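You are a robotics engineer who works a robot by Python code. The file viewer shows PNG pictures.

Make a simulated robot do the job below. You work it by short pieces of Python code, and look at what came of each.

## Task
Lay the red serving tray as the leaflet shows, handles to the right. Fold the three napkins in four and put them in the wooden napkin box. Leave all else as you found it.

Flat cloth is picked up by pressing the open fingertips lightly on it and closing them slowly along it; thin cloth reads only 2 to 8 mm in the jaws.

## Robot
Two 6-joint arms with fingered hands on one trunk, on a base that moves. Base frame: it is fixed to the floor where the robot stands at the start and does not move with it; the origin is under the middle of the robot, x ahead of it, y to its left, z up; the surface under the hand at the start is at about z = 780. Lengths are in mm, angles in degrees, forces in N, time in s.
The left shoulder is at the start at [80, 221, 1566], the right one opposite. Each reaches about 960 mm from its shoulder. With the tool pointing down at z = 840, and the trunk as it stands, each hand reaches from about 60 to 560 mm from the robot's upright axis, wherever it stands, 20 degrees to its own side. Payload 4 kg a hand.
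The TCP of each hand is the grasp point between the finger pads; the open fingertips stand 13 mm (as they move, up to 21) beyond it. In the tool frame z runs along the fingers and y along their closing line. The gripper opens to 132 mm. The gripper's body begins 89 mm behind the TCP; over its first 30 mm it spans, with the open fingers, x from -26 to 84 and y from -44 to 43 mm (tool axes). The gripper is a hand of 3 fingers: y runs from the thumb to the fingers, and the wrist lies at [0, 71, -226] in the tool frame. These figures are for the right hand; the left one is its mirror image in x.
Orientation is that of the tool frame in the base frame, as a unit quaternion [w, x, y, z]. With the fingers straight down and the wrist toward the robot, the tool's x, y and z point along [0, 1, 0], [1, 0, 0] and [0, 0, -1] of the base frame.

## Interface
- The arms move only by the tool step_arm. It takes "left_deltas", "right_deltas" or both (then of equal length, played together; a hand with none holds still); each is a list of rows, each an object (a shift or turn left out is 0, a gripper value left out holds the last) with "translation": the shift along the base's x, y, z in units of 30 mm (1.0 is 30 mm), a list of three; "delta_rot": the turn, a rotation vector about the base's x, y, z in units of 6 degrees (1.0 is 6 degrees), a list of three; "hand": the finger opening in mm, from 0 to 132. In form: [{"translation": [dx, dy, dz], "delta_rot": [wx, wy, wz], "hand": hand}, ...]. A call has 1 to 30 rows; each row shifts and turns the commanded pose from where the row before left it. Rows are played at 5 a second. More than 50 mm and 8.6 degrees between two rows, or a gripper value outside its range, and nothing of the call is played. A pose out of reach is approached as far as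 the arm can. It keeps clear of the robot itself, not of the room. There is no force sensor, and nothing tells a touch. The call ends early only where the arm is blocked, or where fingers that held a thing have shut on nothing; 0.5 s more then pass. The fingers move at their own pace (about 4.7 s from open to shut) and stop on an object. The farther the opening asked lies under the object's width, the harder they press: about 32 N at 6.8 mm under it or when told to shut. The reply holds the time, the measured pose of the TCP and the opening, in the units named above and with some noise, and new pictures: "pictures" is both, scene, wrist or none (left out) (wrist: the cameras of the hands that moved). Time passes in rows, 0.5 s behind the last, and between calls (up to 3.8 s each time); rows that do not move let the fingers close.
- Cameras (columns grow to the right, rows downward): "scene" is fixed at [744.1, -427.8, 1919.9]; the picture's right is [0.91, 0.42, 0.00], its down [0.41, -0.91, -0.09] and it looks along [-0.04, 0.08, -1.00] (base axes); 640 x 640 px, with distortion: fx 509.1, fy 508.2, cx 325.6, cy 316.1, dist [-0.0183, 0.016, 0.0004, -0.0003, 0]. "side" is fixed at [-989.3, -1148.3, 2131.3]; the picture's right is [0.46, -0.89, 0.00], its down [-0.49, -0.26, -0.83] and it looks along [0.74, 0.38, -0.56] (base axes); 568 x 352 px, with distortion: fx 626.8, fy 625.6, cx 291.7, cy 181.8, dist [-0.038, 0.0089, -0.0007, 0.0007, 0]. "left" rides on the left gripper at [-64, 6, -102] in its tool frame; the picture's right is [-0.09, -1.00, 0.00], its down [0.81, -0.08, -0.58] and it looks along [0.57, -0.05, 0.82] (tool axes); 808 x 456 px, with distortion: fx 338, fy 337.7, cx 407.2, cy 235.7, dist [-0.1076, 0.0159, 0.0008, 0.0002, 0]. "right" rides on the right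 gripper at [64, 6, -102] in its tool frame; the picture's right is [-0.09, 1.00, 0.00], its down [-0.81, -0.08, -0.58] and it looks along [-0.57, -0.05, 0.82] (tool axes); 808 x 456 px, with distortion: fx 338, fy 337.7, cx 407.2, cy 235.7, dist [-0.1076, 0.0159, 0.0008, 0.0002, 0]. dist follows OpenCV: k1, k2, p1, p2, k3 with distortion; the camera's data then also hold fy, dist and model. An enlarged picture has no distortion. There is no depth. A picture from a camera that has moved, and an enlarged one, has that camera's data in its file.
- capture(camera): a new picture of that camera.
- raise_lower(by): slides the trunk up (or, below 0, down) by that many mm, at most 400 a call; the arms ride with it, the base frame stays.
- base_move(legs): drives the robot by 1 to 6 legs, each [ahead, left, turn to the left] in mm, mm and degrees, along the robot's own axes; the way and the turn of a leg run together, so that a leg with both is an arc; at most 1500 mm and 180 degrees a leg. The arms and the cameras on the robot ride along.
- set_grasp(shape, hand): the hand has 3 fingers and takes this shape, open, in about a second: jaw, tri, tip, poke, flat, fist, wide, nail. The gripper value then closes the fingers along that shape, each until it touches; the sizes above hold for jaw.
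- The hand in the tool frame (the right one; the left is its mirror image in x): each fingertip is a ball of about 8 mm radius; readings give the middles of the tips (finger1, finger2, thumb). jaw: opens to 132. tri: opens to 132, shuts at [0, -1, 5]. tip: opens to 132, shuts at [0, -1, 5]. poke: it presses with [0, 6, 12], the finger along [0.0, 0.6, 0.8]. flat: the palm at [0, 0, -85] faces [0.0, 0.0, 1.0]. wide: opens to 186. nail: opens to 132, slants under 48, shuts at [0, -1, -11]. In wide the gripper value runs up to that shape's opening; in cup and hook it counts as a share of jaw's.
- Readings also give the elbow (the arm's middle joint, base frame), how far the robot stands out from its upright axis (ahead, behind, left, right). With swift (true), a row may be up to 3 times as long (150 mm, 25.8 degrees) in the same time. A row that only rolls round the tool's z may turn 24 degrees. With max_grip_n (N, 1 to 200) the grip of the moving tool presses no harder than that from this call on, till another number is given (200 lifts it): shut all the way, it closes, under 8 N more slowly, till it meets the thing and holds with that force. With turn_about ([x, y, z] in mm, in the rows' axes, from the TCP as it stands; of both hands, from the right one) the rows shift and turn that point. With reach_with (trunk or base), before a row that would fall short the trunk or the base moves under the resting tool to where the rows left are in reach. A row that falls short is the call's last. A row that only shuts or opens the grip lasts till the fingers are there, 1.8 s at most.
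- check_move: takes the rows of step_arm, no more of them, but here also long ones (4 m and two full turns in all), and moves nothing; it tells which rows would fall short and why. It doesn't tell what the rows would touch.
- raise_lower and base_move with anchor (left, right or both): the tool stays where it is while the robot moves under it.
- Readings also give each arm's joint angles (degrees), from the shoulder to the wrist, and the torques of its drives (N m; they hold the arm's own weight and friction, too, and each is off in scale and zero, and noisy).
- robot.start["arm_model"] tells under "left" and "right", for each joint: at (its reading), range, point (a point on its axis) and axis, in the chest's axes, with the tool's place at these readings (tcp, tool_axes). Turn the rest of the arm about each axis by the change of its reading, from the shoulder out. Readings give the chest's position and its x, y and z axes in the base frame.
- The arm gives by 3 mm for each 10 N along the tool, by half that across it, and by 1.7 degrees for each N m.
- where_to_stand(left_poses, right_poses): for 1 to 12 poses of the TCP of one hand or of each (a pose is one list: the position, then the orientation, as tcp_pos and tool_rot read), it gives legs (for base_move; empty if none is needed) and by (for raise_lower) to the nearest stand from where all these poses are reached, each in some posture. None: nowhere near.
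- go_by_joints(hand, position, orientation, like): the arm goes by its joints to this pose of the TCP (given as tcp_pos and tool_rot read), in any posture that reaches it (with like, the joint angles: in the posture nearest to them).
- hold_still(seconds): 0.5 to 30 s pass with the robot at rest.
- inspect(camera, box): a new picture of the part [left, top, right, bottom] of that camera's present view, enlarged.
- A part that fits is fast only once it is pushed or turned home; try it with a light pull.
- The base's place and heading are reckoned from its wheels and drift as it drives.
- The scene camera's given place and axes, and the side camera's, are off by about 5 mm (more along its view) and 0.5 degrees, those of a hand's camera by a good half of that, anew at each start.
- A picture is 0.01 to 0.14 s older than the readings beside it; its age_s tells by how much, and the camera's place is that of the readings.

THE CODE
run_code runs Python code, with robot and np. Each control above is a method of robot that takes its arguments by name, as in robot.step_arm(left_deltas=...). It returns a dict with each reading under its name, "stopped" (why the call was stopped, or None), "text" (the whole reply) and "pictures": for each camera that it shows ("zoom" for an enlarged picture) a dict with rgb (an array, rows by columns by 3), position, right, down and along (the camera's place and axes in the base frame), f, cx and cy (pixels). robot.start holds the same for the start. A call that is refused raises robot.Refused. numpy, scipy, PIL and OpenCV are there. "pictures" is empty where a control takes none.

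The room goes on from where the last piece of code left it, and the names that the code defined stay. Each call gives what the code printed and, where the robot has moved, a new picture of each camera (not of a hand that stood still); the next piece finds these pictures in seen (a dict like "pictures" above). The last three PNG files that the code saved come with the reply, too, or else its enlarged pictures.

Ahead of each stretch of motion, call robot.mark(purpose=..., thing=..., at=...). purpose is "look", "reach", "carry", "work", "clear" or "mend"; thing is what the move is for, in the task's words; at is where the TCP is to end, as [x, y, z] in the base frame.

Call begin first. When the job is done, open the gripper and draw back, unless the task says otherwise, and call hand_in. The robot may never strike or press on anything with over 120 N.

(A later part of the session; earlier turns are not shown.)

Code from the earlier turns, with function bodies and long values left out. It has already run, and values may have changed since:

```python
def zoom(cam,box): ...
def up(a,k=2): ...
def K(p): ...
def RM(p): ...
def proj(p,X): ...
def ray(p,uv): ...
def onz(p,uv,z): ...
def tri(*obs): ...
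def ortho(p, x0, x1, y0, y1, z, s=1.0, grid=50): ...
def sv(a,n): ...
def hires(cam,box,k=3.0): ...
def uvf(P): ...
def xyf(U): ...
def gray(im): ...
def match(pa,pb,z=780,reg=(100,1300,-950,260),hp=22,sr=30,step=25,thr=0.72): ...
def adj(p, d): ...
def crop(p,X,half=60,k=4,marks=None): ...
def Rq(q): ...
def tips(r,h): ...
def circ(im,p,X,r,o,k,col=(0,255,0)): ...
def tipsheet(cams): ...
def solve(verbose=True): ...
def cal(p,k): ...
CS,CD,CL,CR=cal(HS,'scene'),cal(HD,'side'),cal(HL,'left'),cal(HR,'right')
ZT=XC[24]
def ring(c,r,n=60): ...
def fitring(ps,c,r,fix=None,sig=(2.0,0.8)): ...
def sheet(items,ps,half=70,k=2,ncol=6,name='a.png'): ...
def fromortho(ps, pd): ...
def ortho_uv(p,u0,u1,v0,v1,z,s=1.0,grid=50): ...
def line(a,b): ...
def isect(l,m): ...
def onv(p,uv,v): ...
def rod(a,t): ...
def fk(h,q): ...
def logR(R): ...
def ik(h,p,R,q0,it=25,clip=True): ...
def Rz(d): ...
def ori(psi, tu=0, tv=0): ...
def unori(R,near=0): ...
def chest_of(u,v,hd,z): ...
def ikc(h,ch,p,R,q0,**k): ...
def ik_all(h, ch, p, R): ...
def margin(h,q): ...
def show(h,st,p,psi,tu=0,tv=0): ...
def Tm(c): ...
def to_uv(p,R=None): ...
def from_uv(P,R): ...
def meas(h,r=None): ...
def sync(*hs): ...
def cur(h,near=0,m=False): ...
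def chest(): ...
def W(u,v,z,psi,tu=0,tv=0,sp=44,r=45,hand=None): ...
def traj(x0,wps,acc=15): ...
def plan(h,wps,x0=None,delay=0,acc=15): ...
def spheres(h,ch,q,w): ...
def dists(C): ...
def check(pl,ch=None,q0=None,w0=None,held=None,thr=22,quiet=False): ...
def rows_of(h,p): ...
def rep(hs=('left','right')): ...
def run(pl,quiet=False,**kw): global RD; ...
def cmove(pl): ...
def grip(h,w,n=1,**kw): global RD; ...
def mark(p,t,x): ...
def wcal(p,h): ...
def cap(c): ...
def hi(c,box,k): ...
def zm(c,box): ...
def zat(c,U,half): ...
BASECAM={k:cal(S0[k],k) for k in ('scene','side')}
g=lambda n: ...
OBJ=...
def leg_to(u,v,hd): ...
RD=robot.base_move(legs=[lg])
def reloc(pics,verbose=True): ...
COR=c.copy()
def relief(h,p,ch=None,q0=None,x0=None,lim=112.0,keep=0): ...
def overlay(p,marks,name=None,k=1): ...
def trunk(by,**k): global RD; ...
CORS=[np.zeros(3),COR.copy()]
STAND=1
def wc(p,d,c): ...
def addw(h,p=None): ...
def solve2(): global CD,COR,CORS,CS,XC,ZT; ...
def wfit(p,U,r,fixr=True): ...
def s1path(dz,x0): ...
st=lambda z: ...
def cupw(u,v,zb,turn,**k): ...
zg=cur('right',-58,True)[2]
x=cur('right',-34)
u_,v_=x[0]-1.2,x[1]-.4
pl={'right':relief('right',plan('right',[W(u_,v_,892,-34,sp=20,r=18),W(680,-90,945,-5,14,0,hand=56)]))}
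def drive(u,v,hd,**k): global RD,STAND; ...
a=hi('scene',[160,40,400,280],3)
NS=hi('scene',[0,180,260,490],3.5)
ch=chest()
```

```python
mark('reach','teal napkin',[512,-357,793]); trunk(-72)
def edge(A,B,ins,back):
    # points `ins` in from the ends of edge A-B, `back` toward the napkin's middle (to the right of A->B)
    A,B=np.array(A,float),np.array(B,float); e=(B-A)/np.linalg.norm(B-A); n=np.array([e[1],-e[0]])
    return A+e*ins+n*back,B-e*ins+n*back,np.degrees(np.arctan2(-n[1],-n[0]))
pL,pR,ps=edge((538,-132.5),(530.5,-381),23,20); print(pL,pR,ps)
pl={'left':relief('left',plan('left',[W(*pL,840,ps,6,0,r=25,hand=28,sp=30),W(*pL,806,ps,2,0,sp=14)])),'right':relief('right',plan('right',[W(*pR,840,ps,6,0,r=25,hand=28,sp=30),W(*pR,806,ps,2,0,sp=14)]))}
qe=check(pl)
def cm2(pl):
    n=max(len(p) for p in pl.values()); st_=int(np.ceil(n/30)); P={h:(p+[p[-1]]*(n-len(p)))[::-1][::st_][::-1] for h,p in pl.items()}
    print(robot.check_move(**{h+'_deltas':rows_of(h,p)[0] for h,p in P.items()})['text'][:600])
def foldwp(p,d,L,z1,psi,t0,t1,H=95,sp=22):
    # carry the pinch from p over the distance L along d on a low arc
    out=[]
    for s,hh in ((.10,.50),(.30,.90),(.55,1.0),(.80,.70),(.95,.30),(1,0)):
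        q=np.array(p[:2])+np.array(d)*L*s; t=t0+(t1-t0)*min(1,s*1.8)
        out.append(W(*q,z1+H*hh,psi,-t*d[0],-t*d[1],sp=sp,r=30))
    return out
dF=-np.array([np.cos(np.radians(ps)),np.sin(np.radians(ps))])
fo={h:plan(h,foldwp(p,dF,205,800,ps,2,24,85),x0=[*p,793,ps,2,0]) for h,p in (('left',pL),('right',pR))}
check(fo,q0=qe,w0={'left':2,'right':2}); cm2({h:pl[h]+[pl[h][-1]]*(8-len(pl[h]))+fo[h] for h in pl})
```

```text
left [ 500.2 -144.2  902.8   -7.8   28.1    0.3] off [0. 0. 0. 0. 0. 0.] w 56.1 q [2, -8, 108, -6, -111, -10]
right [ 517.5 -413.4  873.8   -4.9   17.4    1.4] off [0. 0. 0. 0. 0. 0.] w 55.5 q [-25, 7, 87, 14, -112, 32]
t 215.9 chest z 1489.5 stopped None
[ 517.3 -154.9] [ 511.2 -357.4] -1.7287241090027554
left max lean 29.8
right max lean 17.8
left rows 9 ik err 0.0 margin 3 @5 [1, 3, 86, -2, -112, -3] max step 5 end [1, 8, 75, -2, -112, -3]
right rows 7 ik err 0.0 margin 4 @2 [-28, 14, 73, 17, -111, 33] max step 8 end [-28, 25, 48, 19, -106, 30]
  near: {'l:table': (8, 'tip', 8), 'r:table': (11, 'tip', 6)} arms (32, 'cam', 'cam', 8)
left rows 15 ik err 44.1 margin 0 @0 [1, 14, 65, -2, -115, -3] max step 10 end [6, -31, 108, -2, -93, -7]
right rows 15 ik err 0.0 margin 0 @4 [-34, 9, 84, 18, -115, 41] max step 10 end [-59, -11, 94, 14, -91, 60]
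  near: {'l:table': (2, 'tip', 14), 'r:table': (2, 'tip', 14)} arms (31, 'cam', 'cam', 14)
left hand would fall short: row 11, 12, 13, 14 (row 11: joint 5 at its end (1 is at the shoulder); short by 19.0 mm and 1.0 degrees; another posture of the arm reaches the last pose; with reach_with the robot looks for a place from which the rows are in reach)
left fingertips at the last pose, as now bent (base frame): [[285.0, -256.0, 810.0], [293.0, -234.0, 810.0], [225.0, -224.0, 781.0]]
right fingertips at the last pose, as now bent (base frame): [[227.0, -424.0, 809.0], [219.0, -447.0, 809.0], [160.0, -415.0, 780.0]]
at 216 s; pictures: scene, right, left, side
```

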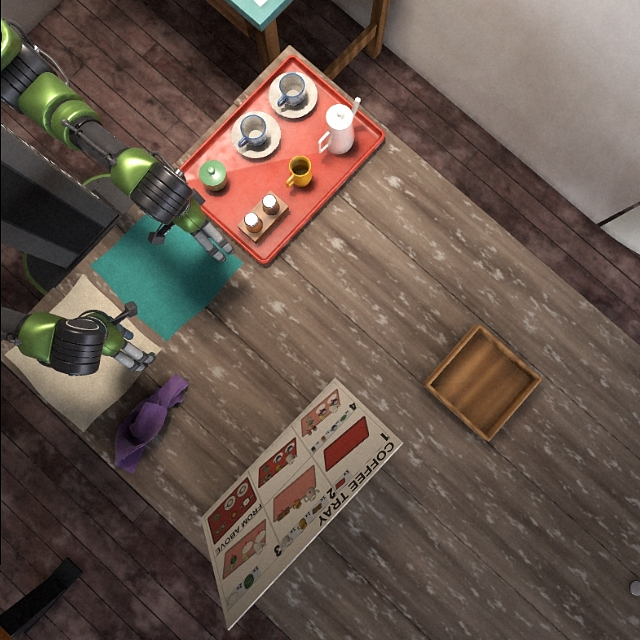

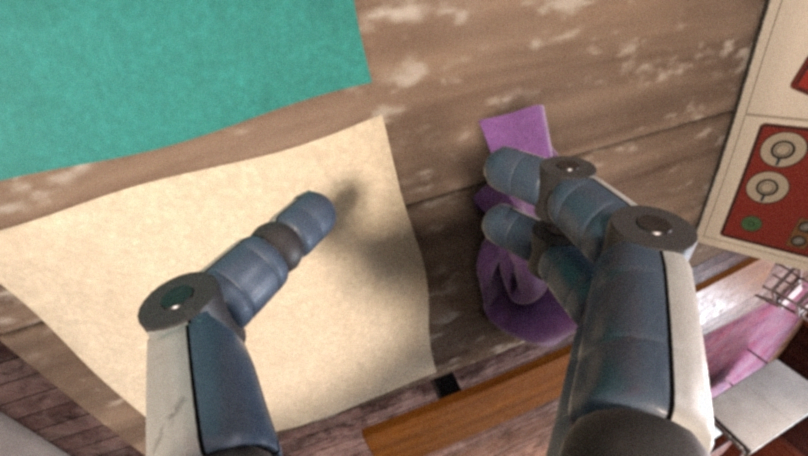

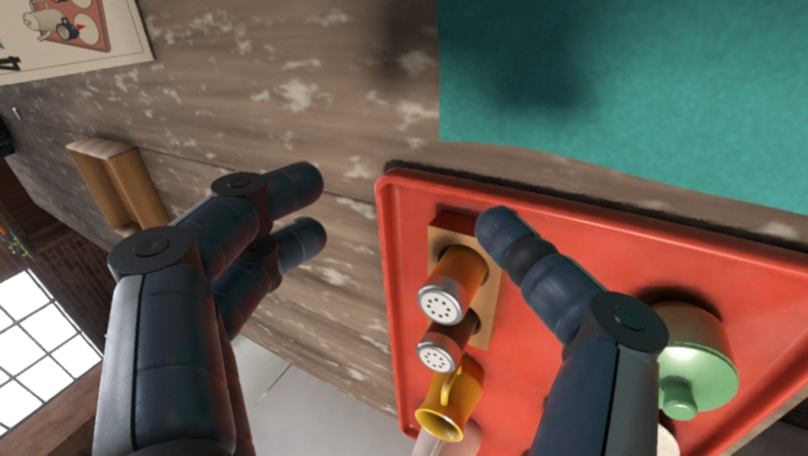

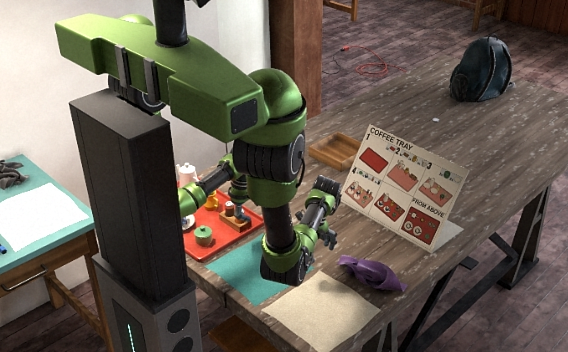

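```python
ch=chest(); st=lambda z:(ch[0][0]-3,ch[0][1],0,z)
for z in (1489,1505,1520):
    print(z,'teal L',show('left',st(z),(*pL,793),ps,2),'R',show('right',st(z),(*pR,793),ps,2))
    print('   beige L',show('left',st(z),(512,-422,793),-1,2),'R',show('right',st(z),(509,-625,793),-1,2))
    for u_,z_,t in ((497,840,14),(497,840,20),(455,875,26),(455,875,32),(405,885,26),(405,885,32)): print('     ',u_,z_,t,show('left',st(z),(u_,-153,z_),ps,t))
```

```text
1489 teal L [1, 15, 62, -2, -115, -3] m0 R [-29, 27, 43, 19, -103, 29] m11
   beige L [-30, 29, 40, 18, -103, 27] m12 R [3, 13, 64, -1, -115, -2] m0
      497 840 14 [1, 1, 89, -2, -116, -3] m0
      497 840 20 [1, -3, 93, -2, -110, -3] m4
      455 875 26 [2, -13, 108, -2, -109, -4] m5
      455 875 32 [2, -17, 110, -1, -102, -4] m13
      405 885 26 [2, -21, 116, -2, -109, -4] m5
      405 885 32 [2, -25, 118, -2, -101, -4] m13
1505 teal L [1, 16, 57, -2, -111, -3] m3 R [-29, 30, 35, 19, -99, 28] m16
   beige L [-30, 32, 31, 17, -97, 26] m15 R [3, 14, 59, -1, -112, -2] m3
      497 840 14 [1, 1, 85, -2, -113, -3] m1
      497 840 20 [1, -2, 90, -2, -107, -3] m7
      455 875 26 [2, -13, 105, -2, -107, -4] m8
      455 875 32 [2, -17, 108, -1, -99, -4] m15
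      405 885 26 [2, -21, 113, -2, -107, -4] m8
      405 885 32 [2, -24, 115, -2, -99, -4] m16
1520 teal L [1, 17, 52, -2, -108, -3] m7 R [-29, 34, 25, 18, -93, 26] m8
   beige L [-30, 41, 10, 17, -86, 22] m-5 R [3, 16, 55, -1, -109, -2] m6
      497 840 14 [1, 2, 82, -2, -110, -3] m4
      497 840 20 [1, -2, 87, -2, -105, -3] m10
      455 875 26 [2, -13, 103, -2, -104, -3] m10
      455 875 32 [2, -16, 105, -1, -97, -3] m18
      405 885 26 [2, -21, 111, -2, -104, -4] m10
      405 885 32 [2, -24, 112, -2, -96, -4] m18
at 216 s; pictures: none, as the robot has not moved
```

```python
trunk(16)
pl={'left':relief('left',plan('left',[W(*pL,845,ps,14,0,r=25,hand=28,sp=30),W(*pL,803,ps,3,0,sp=14)]),lim=113),'right':relief('right',plan('right',[W(*pR,845,ps,6,0,r=25,hand=28,sp=30),W(*pR,803,ps,2,0,sp=14)]))}
check(pl); cm2(pl); run(pl)
print(RD['left_fingertips'],RD['right_fingertips'])
def tipsuv(h): 
    P,R=to_uv(*meas(h)); return P+np.array(RD[h+'_fingertips'])@R.T
def both(box=(200,60,620,330),k=1.9):
    ims=[]
    for h in ('left','right'):
        p=zm(h,box); T=tipsuv(h); T[:,2]=ZT; ims.append(overlay(p,list(T)))
    sv(np.vstack(ims),'a.png')
both()
```

```text
left [ 499.5 -144.1  918.1   -7.8   28.1    0.2] off [0. 0. 0. 0. 0. 0.] w 56.1 q [2, -8, 108, -6, -111, -10]
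right [ 516.7 -413.5  888.9   -4.7   17.4    1.5] off [0. 0. 0. 0. 0. 0.] w 55.5 q [-25, 7, 87, 14, -112, 32]
t 216.7 chest z 1506.4 stopped None
left max lean 27.2
right max lean 16.6
left rows 10 ik err 0.0 margin 2 @6 [1, 9, 73, -2, -113, -3] max step 7 end [1, 15, 61, -2, -113, -3]
right rows 8 ik err 0.0 margin 3 @0 [-25, 9, 84, 15, -112, 32] max step 8 end [-28, 28, 40, 19, -101, 29]
  near: {'l:table': (8, 'tip', 9), 'r:table': (8, 'tip', 7)} arms (31, 'cam', 'cam', 9)
every row is in reach
left fingertips at the last pose, as now bent (base frame): [[481.0, -323.0, 800.0], [488.0, -300.0, 800.0], [415.0, -288.0, 798.0]]
right fingertips at the last pose, as now bent (base frame): [[422.0, -491.0, 799.0], [415.0, -513.0, 799.0], [350.0, -479.0, 798.0]]
left [ 517.9 -156.6  803.3   -1.7    3.1   -0.1] off [ 0.5 -1.7  0.3  0.   0.1 -0.1] w 27.6 q [1, 14, 63, -2, -113, -3]
right [ 511.6 -357.   803.1   -1.9    2.2   -0.1] off [ 0.4  0.4  0.1 -0.2  0.2 -0.1] w 27.3 q [-29, 27, 43, 19, -102, 30]
t 220.0 chest z 1506.2 stopped None
[[-11.1, 22.5, 4.2], [11.5, 21.6, 4.5], [0.6, -23.3, 4.3]] [[11.7, 22.3, 5.6], [-12.3, 21.5, 6.3], [-0.1, -22.7, 3.6]]
at 220 s; pictures: scene, right, left, side, a.png
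```

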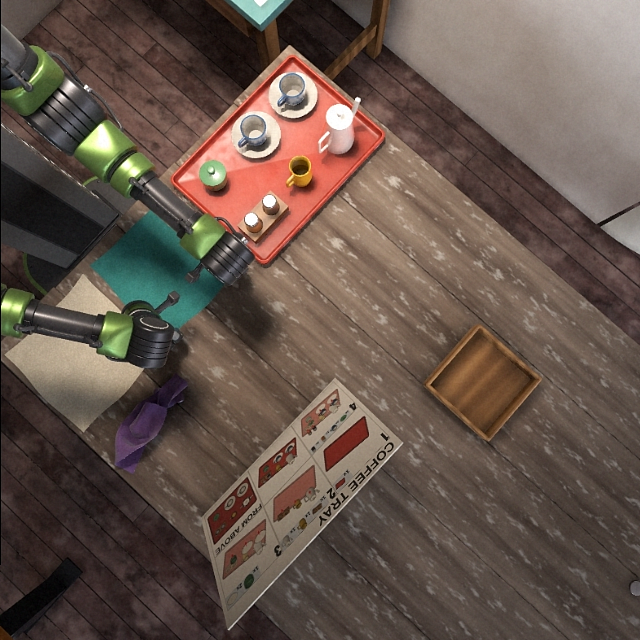

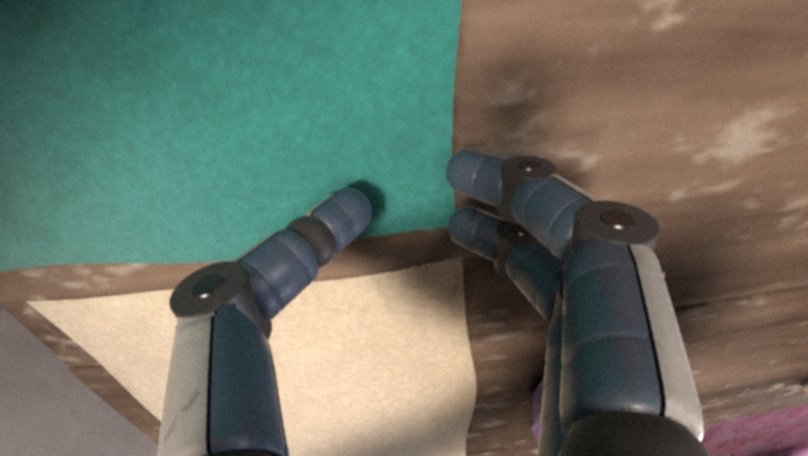

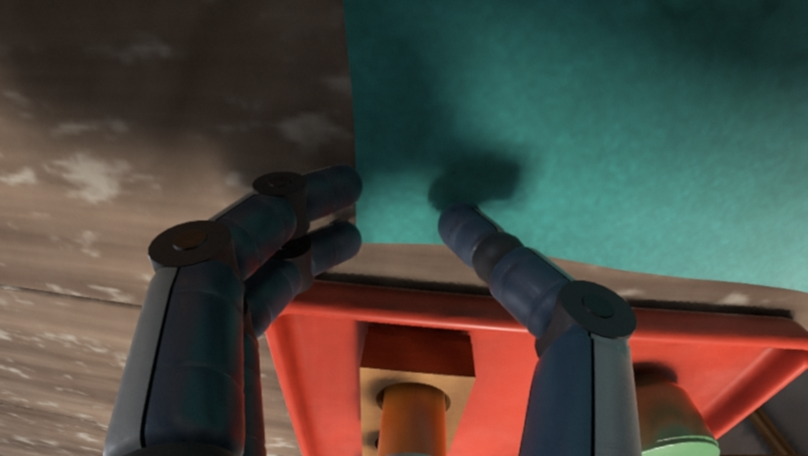

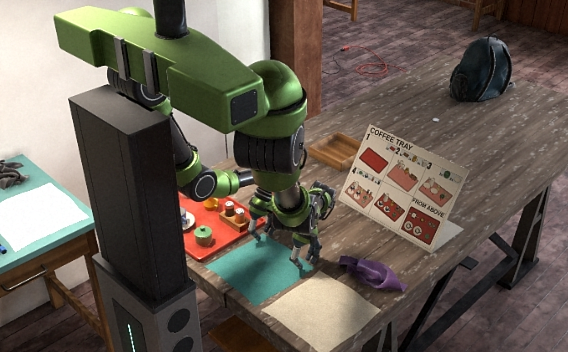

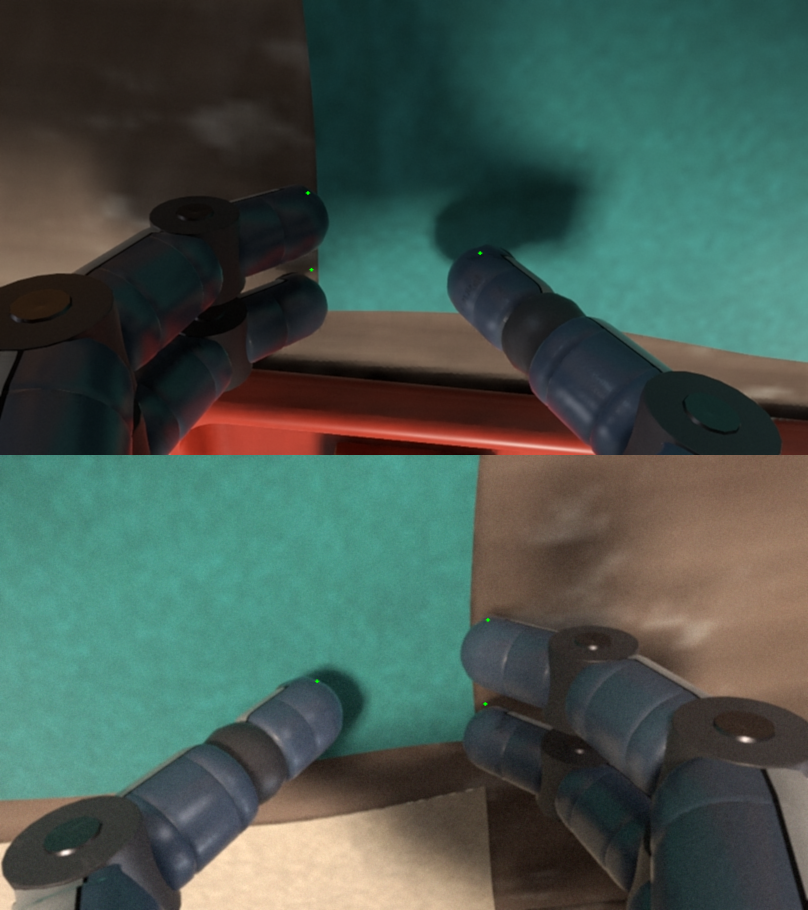

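```python
mark('work','teal napkin',[*pR,792])
run({'left':plan('left',[W(pL[0]-.5,pL[1]+1,792,ps,2.3,0,sp=5)]),'right':plan('right',[W(pR[0]-1.5,pR[1],792,ps,2.3,0,sp=5)])})
print(RD['left_fingertips'],RD['right_fingertips'],RD['left_joint torques'],RD['right_joint torques'])
def shut(hs,steps,n=30):
    global RD
    RD=robot.step_arm(**{h+'_deltas':[{'hand':w} for w in steps] for h in hs},max_grip_n=n); print([(RD[h+'_width'],RD[h+'_fingertips']) for h in hs],RD['stopped']); rep(hs)
shut(('left','right'),[22,17,12,0,0])
both((280,110,540,290)); overlay(zat('side',[500,-255,800],48),[],'b.png',2);
```

```text
left [ 516.6 -156.   794.9   -1.7    2.    -0.1] off [-0.2 -2.1  2.9  0.  -0.3 -0.1] w 28.2 q [1, 16, 58, -2, -112, -3]
right [ 509.6 -357.7  794.6   -1.9    1.9    0. ] off [-0.1 -0.3  2.6 -0.2 -0.4  0. ] w 27.9 q [-29, 28, 38, 19, -100, 29]
t 221.2 chest z 1506.4 stopped None
[[-11.1, 22.5, 4.2], [11.5, 21.6, 4.5], [0.6, -22.3, 3.8]] [[11.7, 22.3, 5.6], [-12.3, 21.5, 6.3], [-0.1, -22.7, 3.6]] [1.69, 9.8, -0.79, 4.57, -0.28, 0.23, -0.05] [0.02, 13.69, 0.09, 4.93, -0.06, 0.5, -0.05]
[(7.1, [[-11.5, 5.1, 1.0], [12.3, 5.5, 1.3], [-0.2, -3.9, -1.2]]), (5.0, [[12.6, 2.8, 1.2], [-11.9, 1.7, 0.9], [-0.2, 0.3, -1.6]])] None
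left [ 517.4 -155.6  792.4   -1.7    2.2   -0.1] off [ 0.6 -1.7  0.4  0.  -0.1 -0.1] w 7.1 q [1, 15, 58, -2, -111, -3]
right [ 510.2 -357.5  792.2   -1.9    2.     0. ] off [ 0.5 -0.1  0.2 -0.2 -0.3  0. ] w 5.0 q [-29, 28, 38, 19, -99, 29]
t 224.1 chest z 1506.2 stopped None
at 224 s; pictures: scene, right, left, side, a.png, b.png
```

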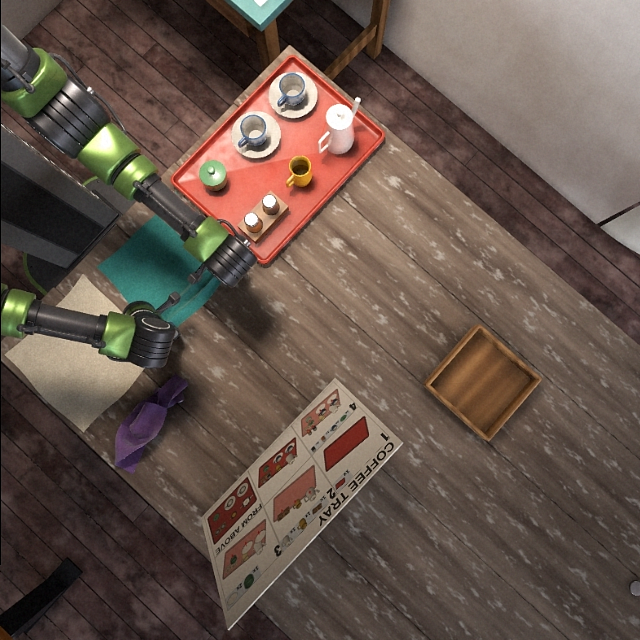

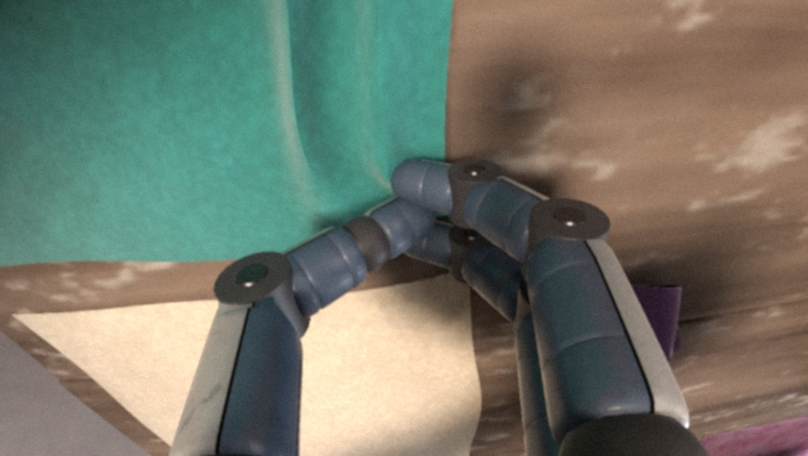

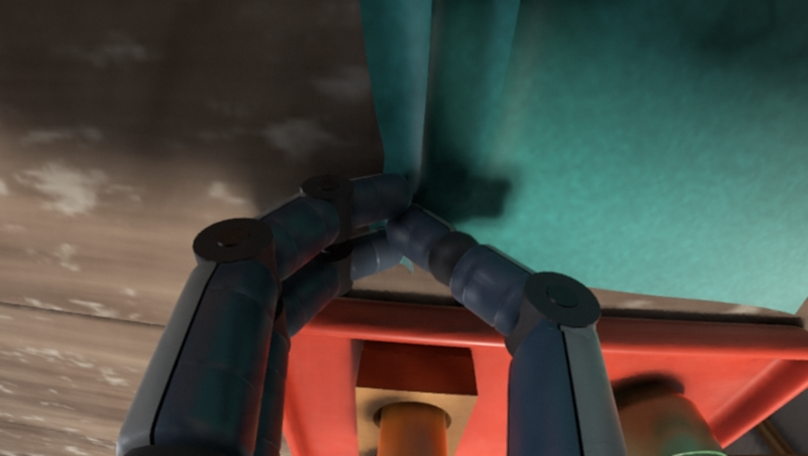

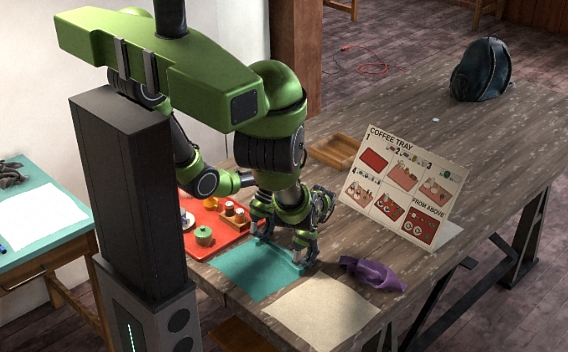

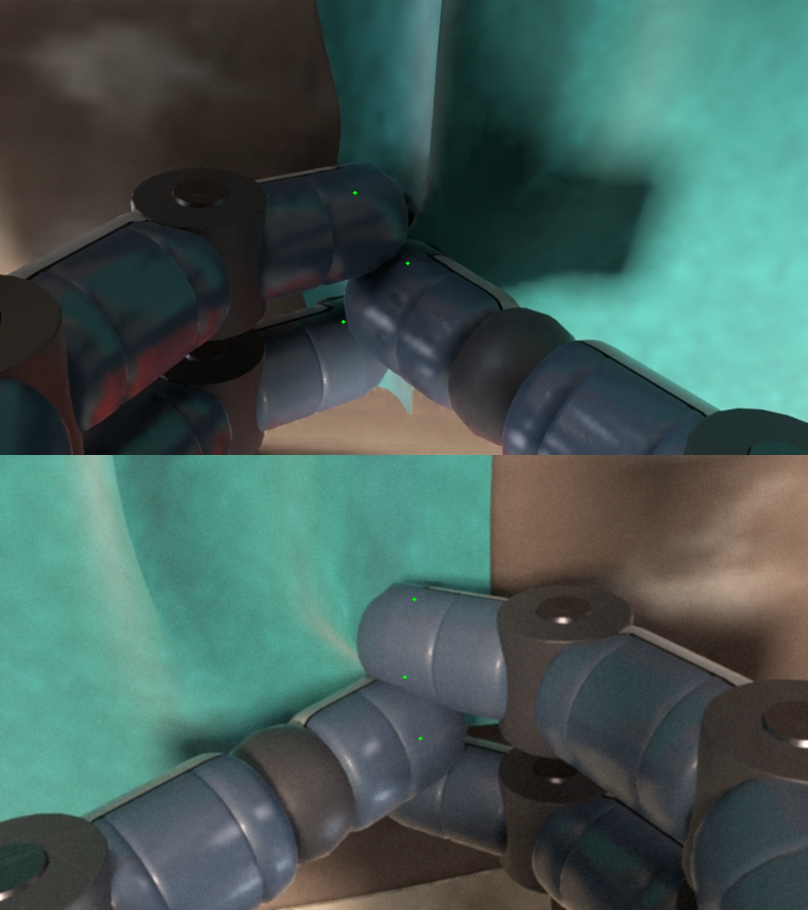

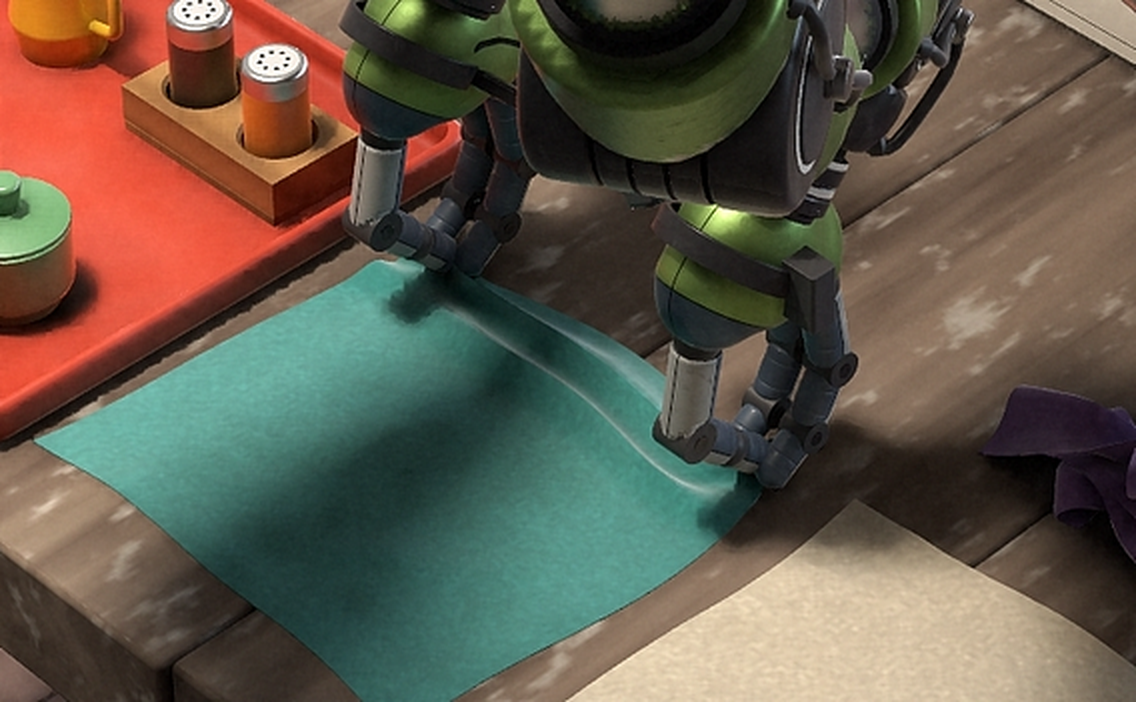

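```python
xl,xr=cur('left'),cur('right')
pl={'left':plan('left',[W(xl[0]-6,xl[1],820,ps,12,0,sp=10)]),'right':plan('right',[W(xr[0]-6,xr[1],820,ps,12,0,sp=10)])}; check(pl); run(pl)
print(RD['left_fingertips'],RD['right_fingertips'])
both((280,110,540,290)); overlay(zat('side',[500,-255,800],48),[],'b.png',2);
```

```text
left rows 7 ik err 0.0 margin 4 @2 [1, 11, 67, -2, -111, -3] max step 4 end [1, 6, 77, -2, -111, -3]
right rows 7 ik err 0.0 margin 13 @6 [-31, 16, 63, 16, -102, 33] max step 5 end [-31, 16, 63, 16, -102, 33]
  near: {'l:table': (0, 'tip', 0), 'r:table': (0, 'tip', 0)} arms (32, 'cam', 'cam', 6)
left [ 511.  -155.5  820.8   -1.7   11.7    0. ] off [ 0.2 -1.6  0.8  0.  -0.3  0. ] w 6.5 q [1, 6, 78, -2, -111, -3]
right [ 503.9 -357.8  819.7   -2.    12.1    0.1] off [ 0.2 -0.4 -0.3 -0.2  0.1  0.1] w 4.7 q [-32, 16, 64, 16, -102, 34]
t 226.0 chest z 1506.2 stopped None
[[-11.5, 5.1, 1.0], [12.3, 5.5, 1.3], [-0.1, -4.5, -0.2]] [[11.8, 1.2, 0.9], [-11.9, 1.7, 0.9], [-0.2, 0.7, -2.8]]
at 226 s; pictures: scene, right, left, side, a.png, b.png
```

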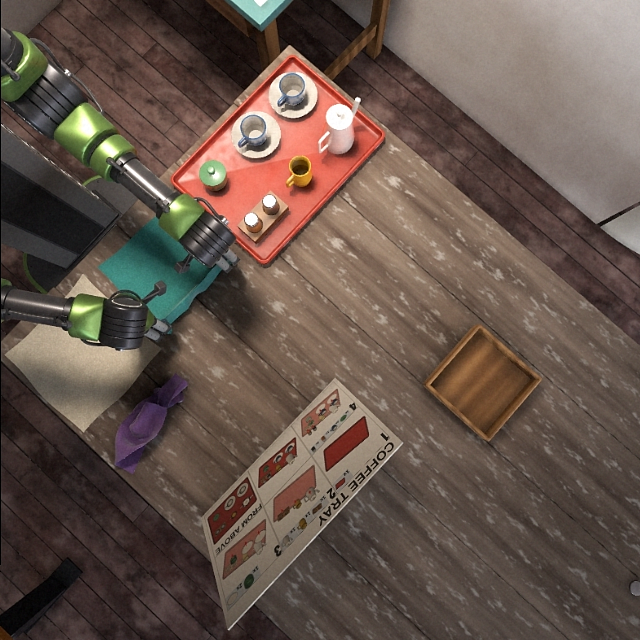

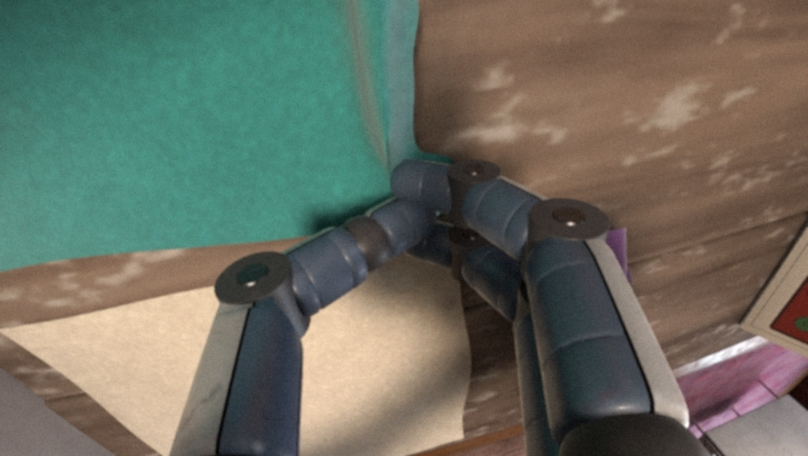

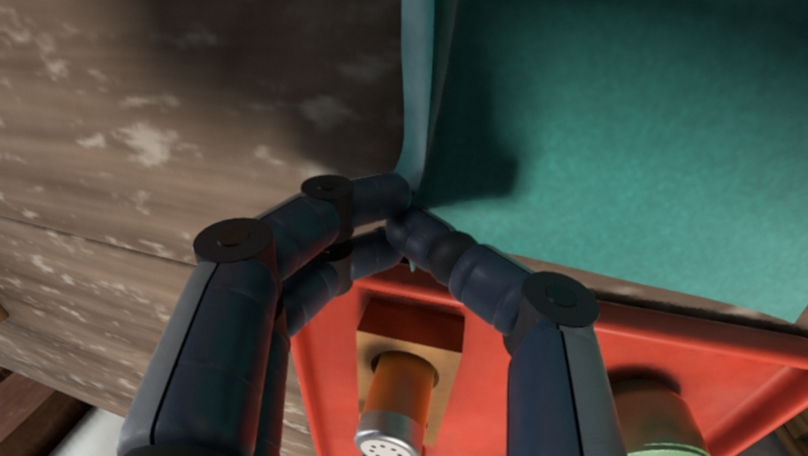

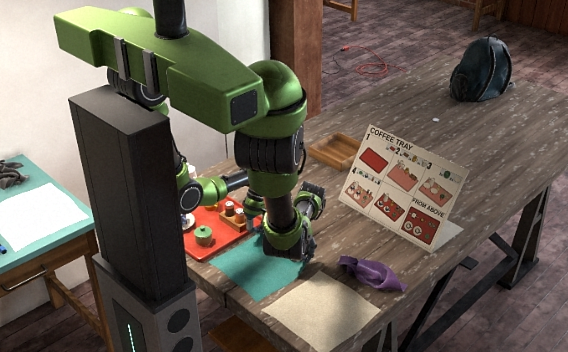

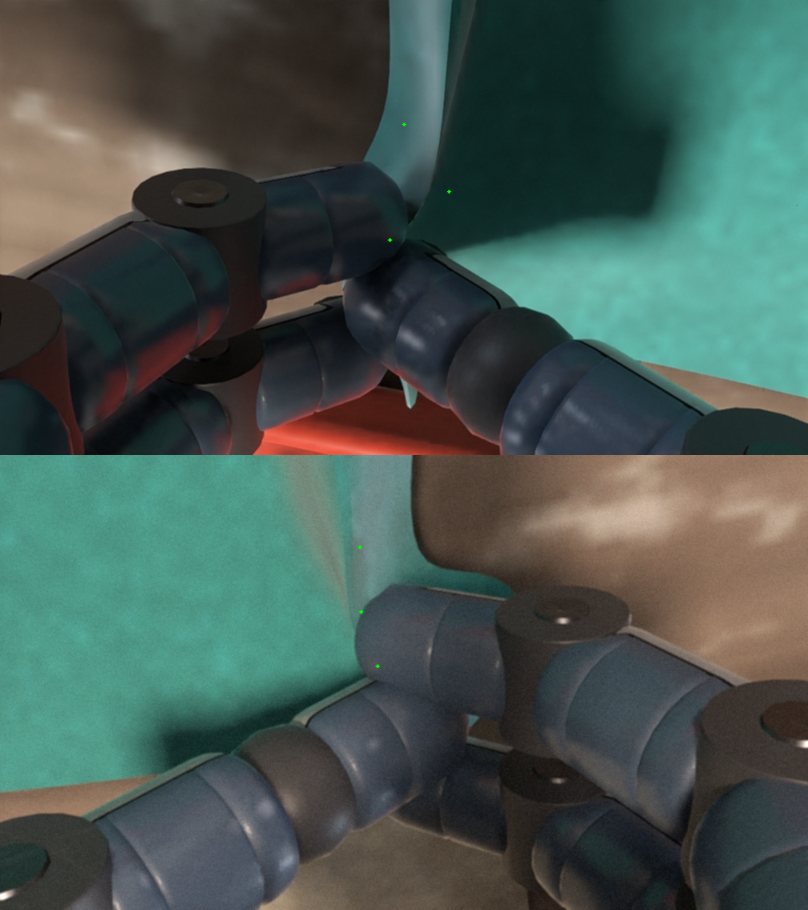

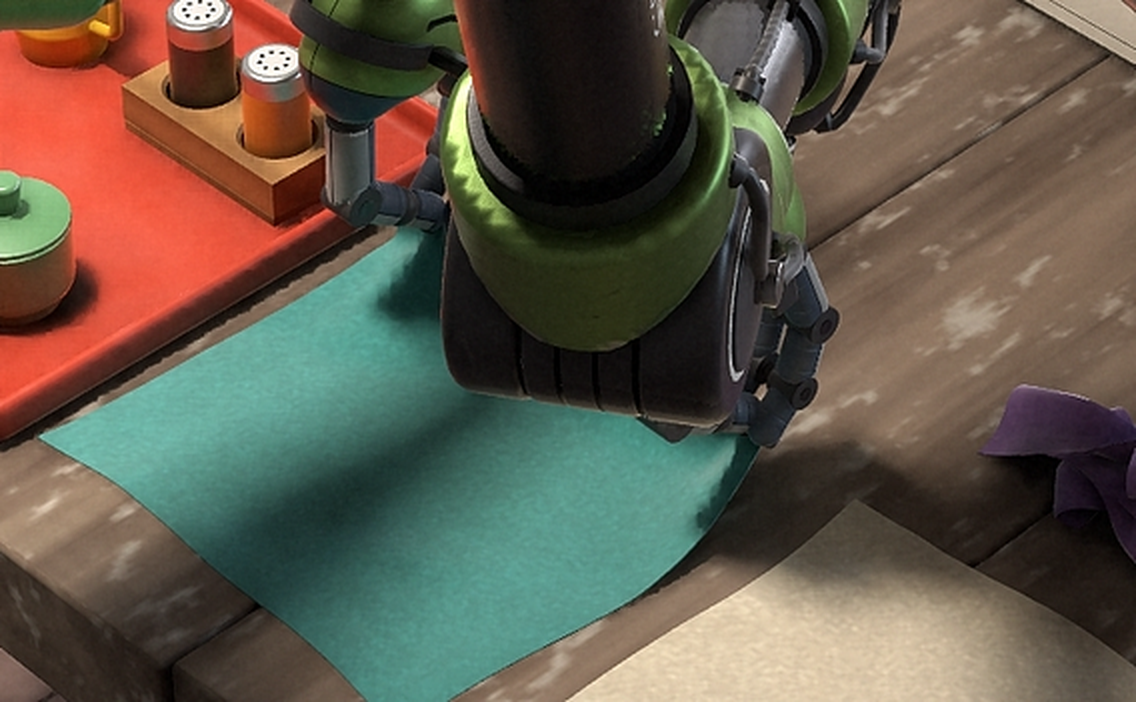

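```python
def top(u0=250,u1=620,v0=-690,v1=-90,name='a.png',k=3.0,s=2.2,z=None,grid=50):
    q=proj(BASECAM['scene'],xyf([[u,v,ZT] for u in (u0,u1) for v in (v0,v1)])); a=np.clip(q.min(0)-5,0,640); b=np.clip(q.max(0)+5,0,640)
    p=hi('scene',[*a,*b],k); sv(ortho_uv(p,u0,u1,v0,v1,z or ZT+1,s,grid),name); return p
top(250,620,-440,-90,s=3)
p=hi('side',[195,225,320,315],4); sv(ortho_uv(p,250,620,-440,-90,ZT+1,3,50),'b.png')
```

```text
at 226 s; pictures: a.png, b.png
```

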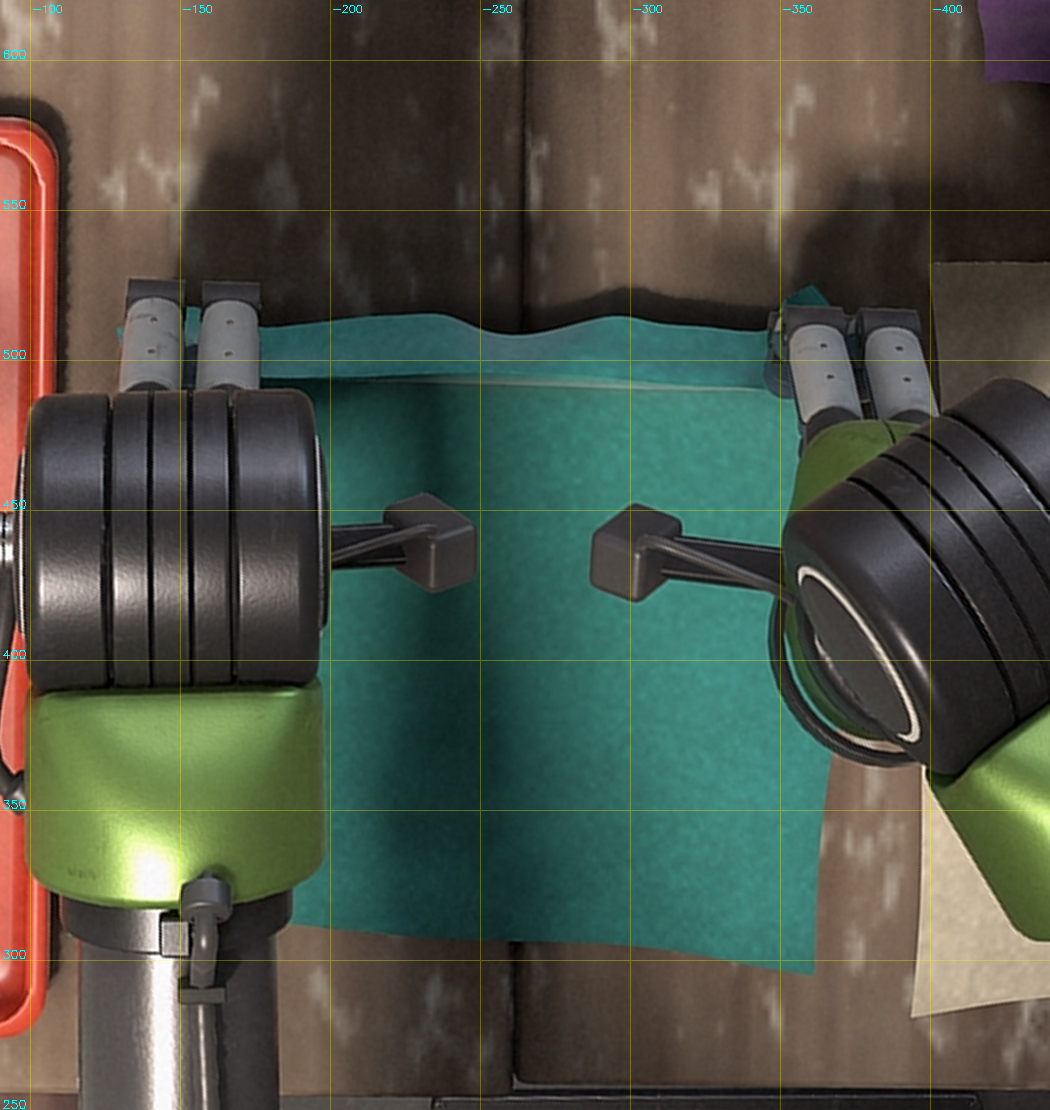

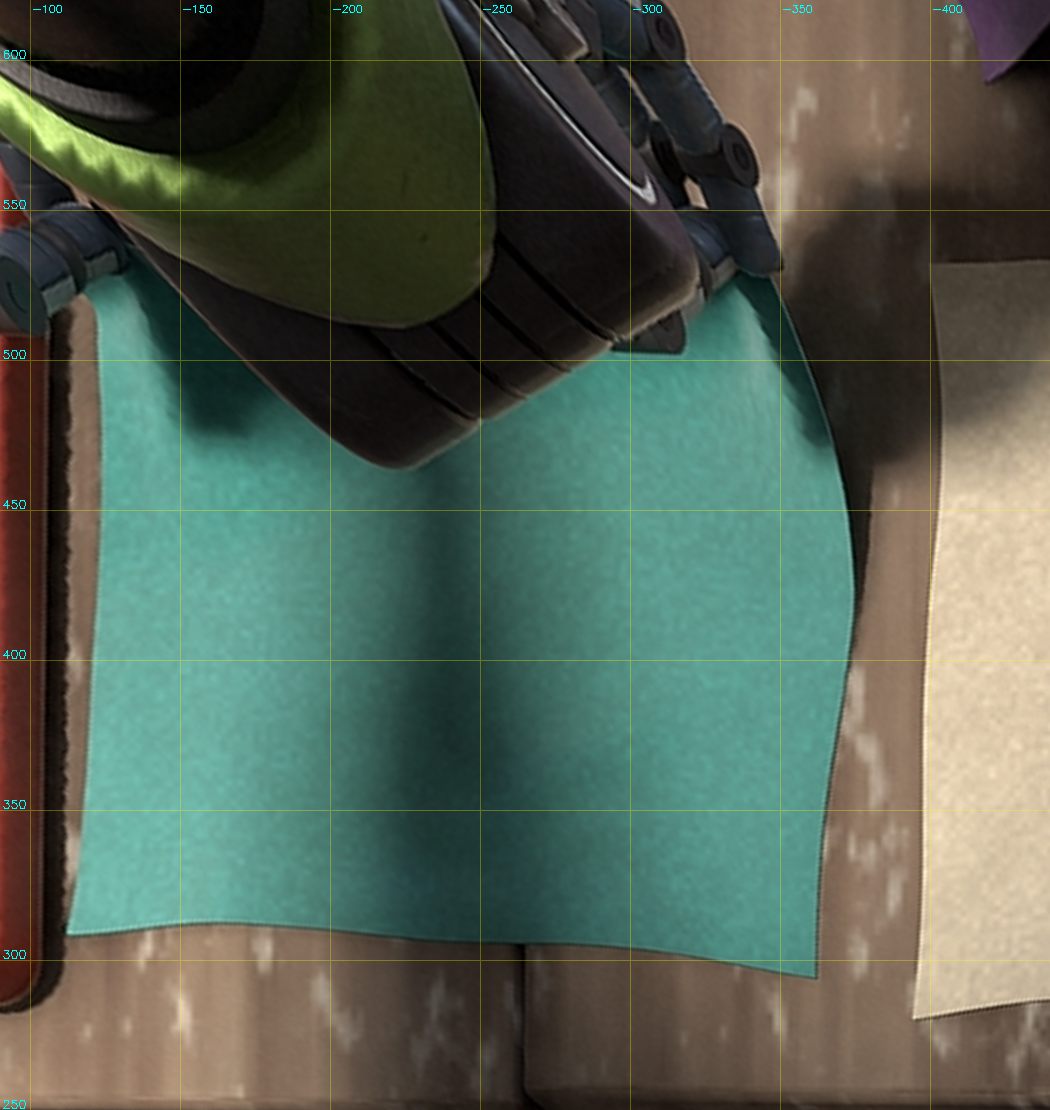

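```python
def arc(h,end,prof,psi,d,sp=22):
    x0=cur(h,psi); out=[]
    for s,z,t in prof:
        q=x0[:2]+(np.array(end)-x0[:2])*s; out.append(W(*q,z,psi,-t*d[0],-t*d[1],sp=sp,r=30))
    return plan(h,out)
d=np.array([-.9985,.054]); prof=[(.15,858,27),(.47,884,38),(.80,848,42),(1,810,42)]
fo={'left':arc('left',(329.2,-135.2),prof,-3,d),'right':arc('right',(318.3,-338.7),prof,-3,d)}
check(fo); cm2(fo)
```

```text
left rows 14 ik err 0.0 margin 5 @0 [1, 5, 79, -2, -110, -3] max step 6 end [17, -36, 106, 1, -67, -21]
right rows 14 ik err 0.0 margin 13 @0 [-32, 15, 65, 15, -102, 34] max step 6 end [-70, -12, 90, -2, -78, 74]
  near: {'l:table': (8, 'fing', 13), 'l:rimN': (17, 'fing', 13), 'l:rimR': (14, 'tip', 13), 'r:table': (8, 'fing', 13)} arms (32, 'cam', 'cam', 13)
left hand would fall short: row 11, 12, 13, 14 (row 11: the arm would meet the robot's body; short by 5.0 mm and 0.0 degrees; no clear posture reaches the last pose from here; it does with the base 100.0 mm ahead and 0.0 to the left; it does with the tool turned by [5.0, 14.0, 0.0] degrees about the base axes; with reach_with the robot looks for a place from which the rows are in reach)
left fingertips at the last pose, as now bent (base frame): [[277.0, -239.0, 812.0], [285.0, -217.0, 812.0], [273.0, -225.0, 808.0]]
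right fingertips at the last pose, as now bent (base frame): [[213.0, -406.0,
at 226 s; pictures: scene, side
```

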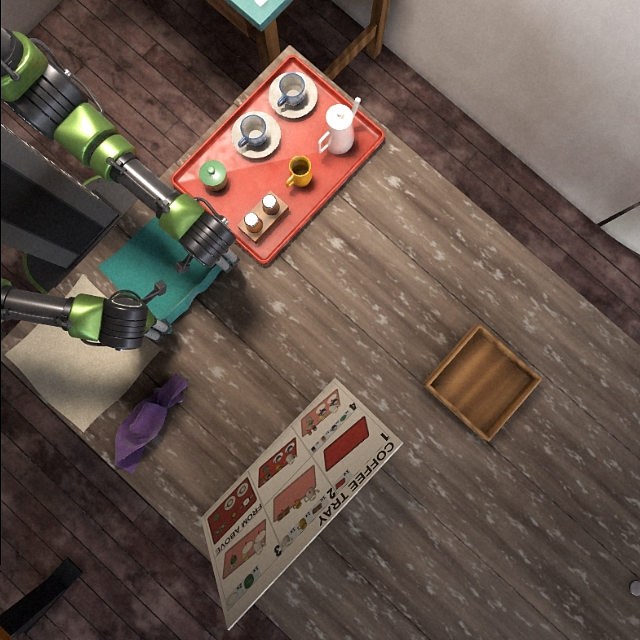

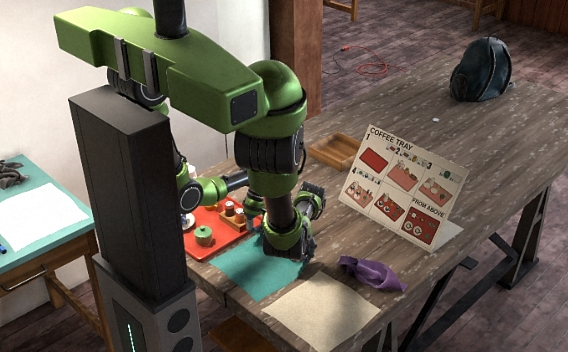

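```python
def arc(h,end,prof,psi,d,sp=22,side=0):
    x0=cur(h,psi); out=[]
    for s,z,t in prof:
        q=x0[:2]+(np.array(end)-x0[:2])*s; k=side*min(1,s*1.3); out.append(W(*q,z,psi,-t*d[0]+k*d[1],-t*d[1]-k*d[0],sp=sp,r=30))
    return plan(h,out)
for sd in (4,7):
    fo={'left':arc('left',(329.2,-135.2),prof,-3,d,side=sd),'right':arc('right',(318.3,-338.7),prof,-3,d,side=sd)}
    check(fo); cm2(fo)
```

```text
left rows 14 ik err 0.0 margin 5 @0 [1, 5, 79, -2, -110, -3] max step 6 end [9, -37, 106, -4, -66, -10]
right rows 14 ik err 0.0 margin 13 @0 [-32, 15, 65, 15, -102, 34] max step 6 end [-69, -14, 92, -1, -74, 72]
  near: {'l:table': (8, 'fing', 13), 'l:rimN': (17, 'fing', 13), 'l:rimR': (14, 'tip', 13), 'r:table': (8, 'fing', 13)} arms (32, 'cam', 'cam', 6)
every row is in reach
left fingertips at the last pose, as now bent (base frame): [[277.0, -239.0, 812.0], [285.0, -217.0, 813.0], [273.0, -225.0, 808.0]]
right fingertips at the last pose, as now bent (base frame): [[212.0, -406.0, 811.0], [205.0, -429.0, 810.0], [206.0, -417.0, 812.0]]
left rows 14 ik err 0.0 margin 5 @0 [1, 5, 79, -2, -110, -3] max step 6 end [3, -37, 106, -7, -66, -1]
right rows 14 ik err 0.0 margin 13 @0 [-32, 15, 65, 15, -102, 34] max step 6 end [-69, -15, 93, 0, -71, 70]
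  near: {'l:table': (8, 'fing', 13), 'l:rimN': (17, 'fing', 13), 'l:rimR': (15, 'tip', 13), 'r:table': (8, 'fing', 13)} arms (32, 'cam', 'cam', 4)
every row is in reach
left fingertips at the last pose, as now bent (base frame): [[277.0, -239.0, 811.0], [284.0, -217.0, 814.0], [273.0, -225.0, 808.0]]
right fingertips at the last pose, as now bent (base frame): [[212.0, -406.0, 812.0], [205.0, -429.0, 809.0], [206.0, -417.0, 812.0]]
at 226 s; pictures: scene, side
```

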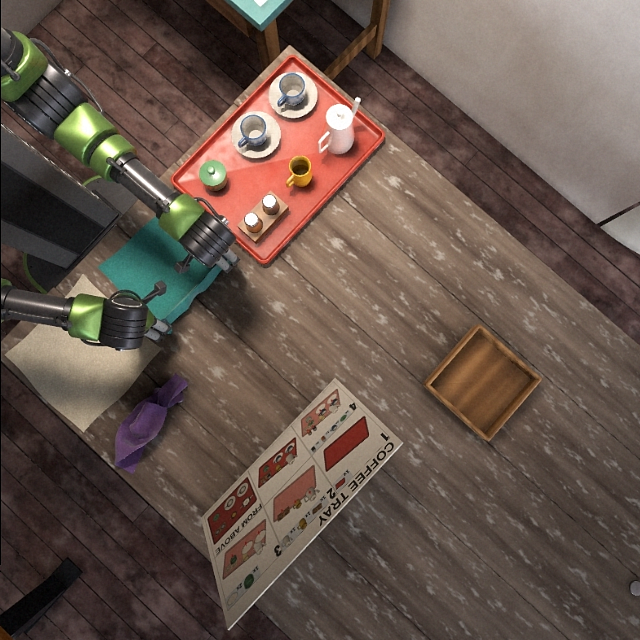

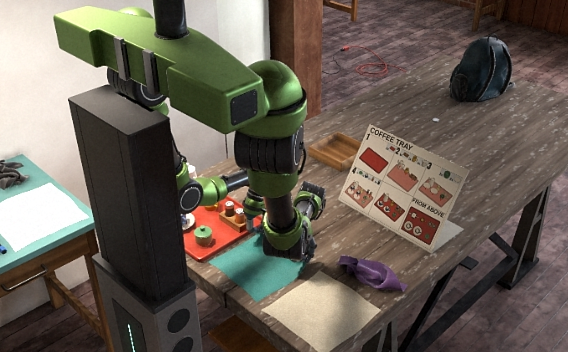

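```python
fo={'left':arc('left',(329.2,-135.2),prof,-3,d,side=5),'right':arc('right',(318.3,-338.7),prof,-3,d,side=5)}
mark('work','teal napkin',[318.3,-338.7,810]); run(fo)
top(250,520,-440,-80,s=3); overlay(zat('side',[370,-250,800],48),[],'b.png',2);
```

```text
left [ 330.2 -136.5  810.6   -3.3   41.9    2.7] off [ 1.  -1.3  0.6 -0.3 -0.3 -0. ] w 6.5 q [7, -37, 106, -5, -66, -7]
right [ 318.4 -338.5  809.9   -3.3   42.2    2.8] off [ 0.1  0.2 -0.1 -0.3 -0.   0.1] w 4.7 q [-70, -14, 92, 0, -73, 72]
t 230.3 chest z 1506.2 stopped None
at 230 s; pictures: scene, right, left, side, a.png, b.png
```

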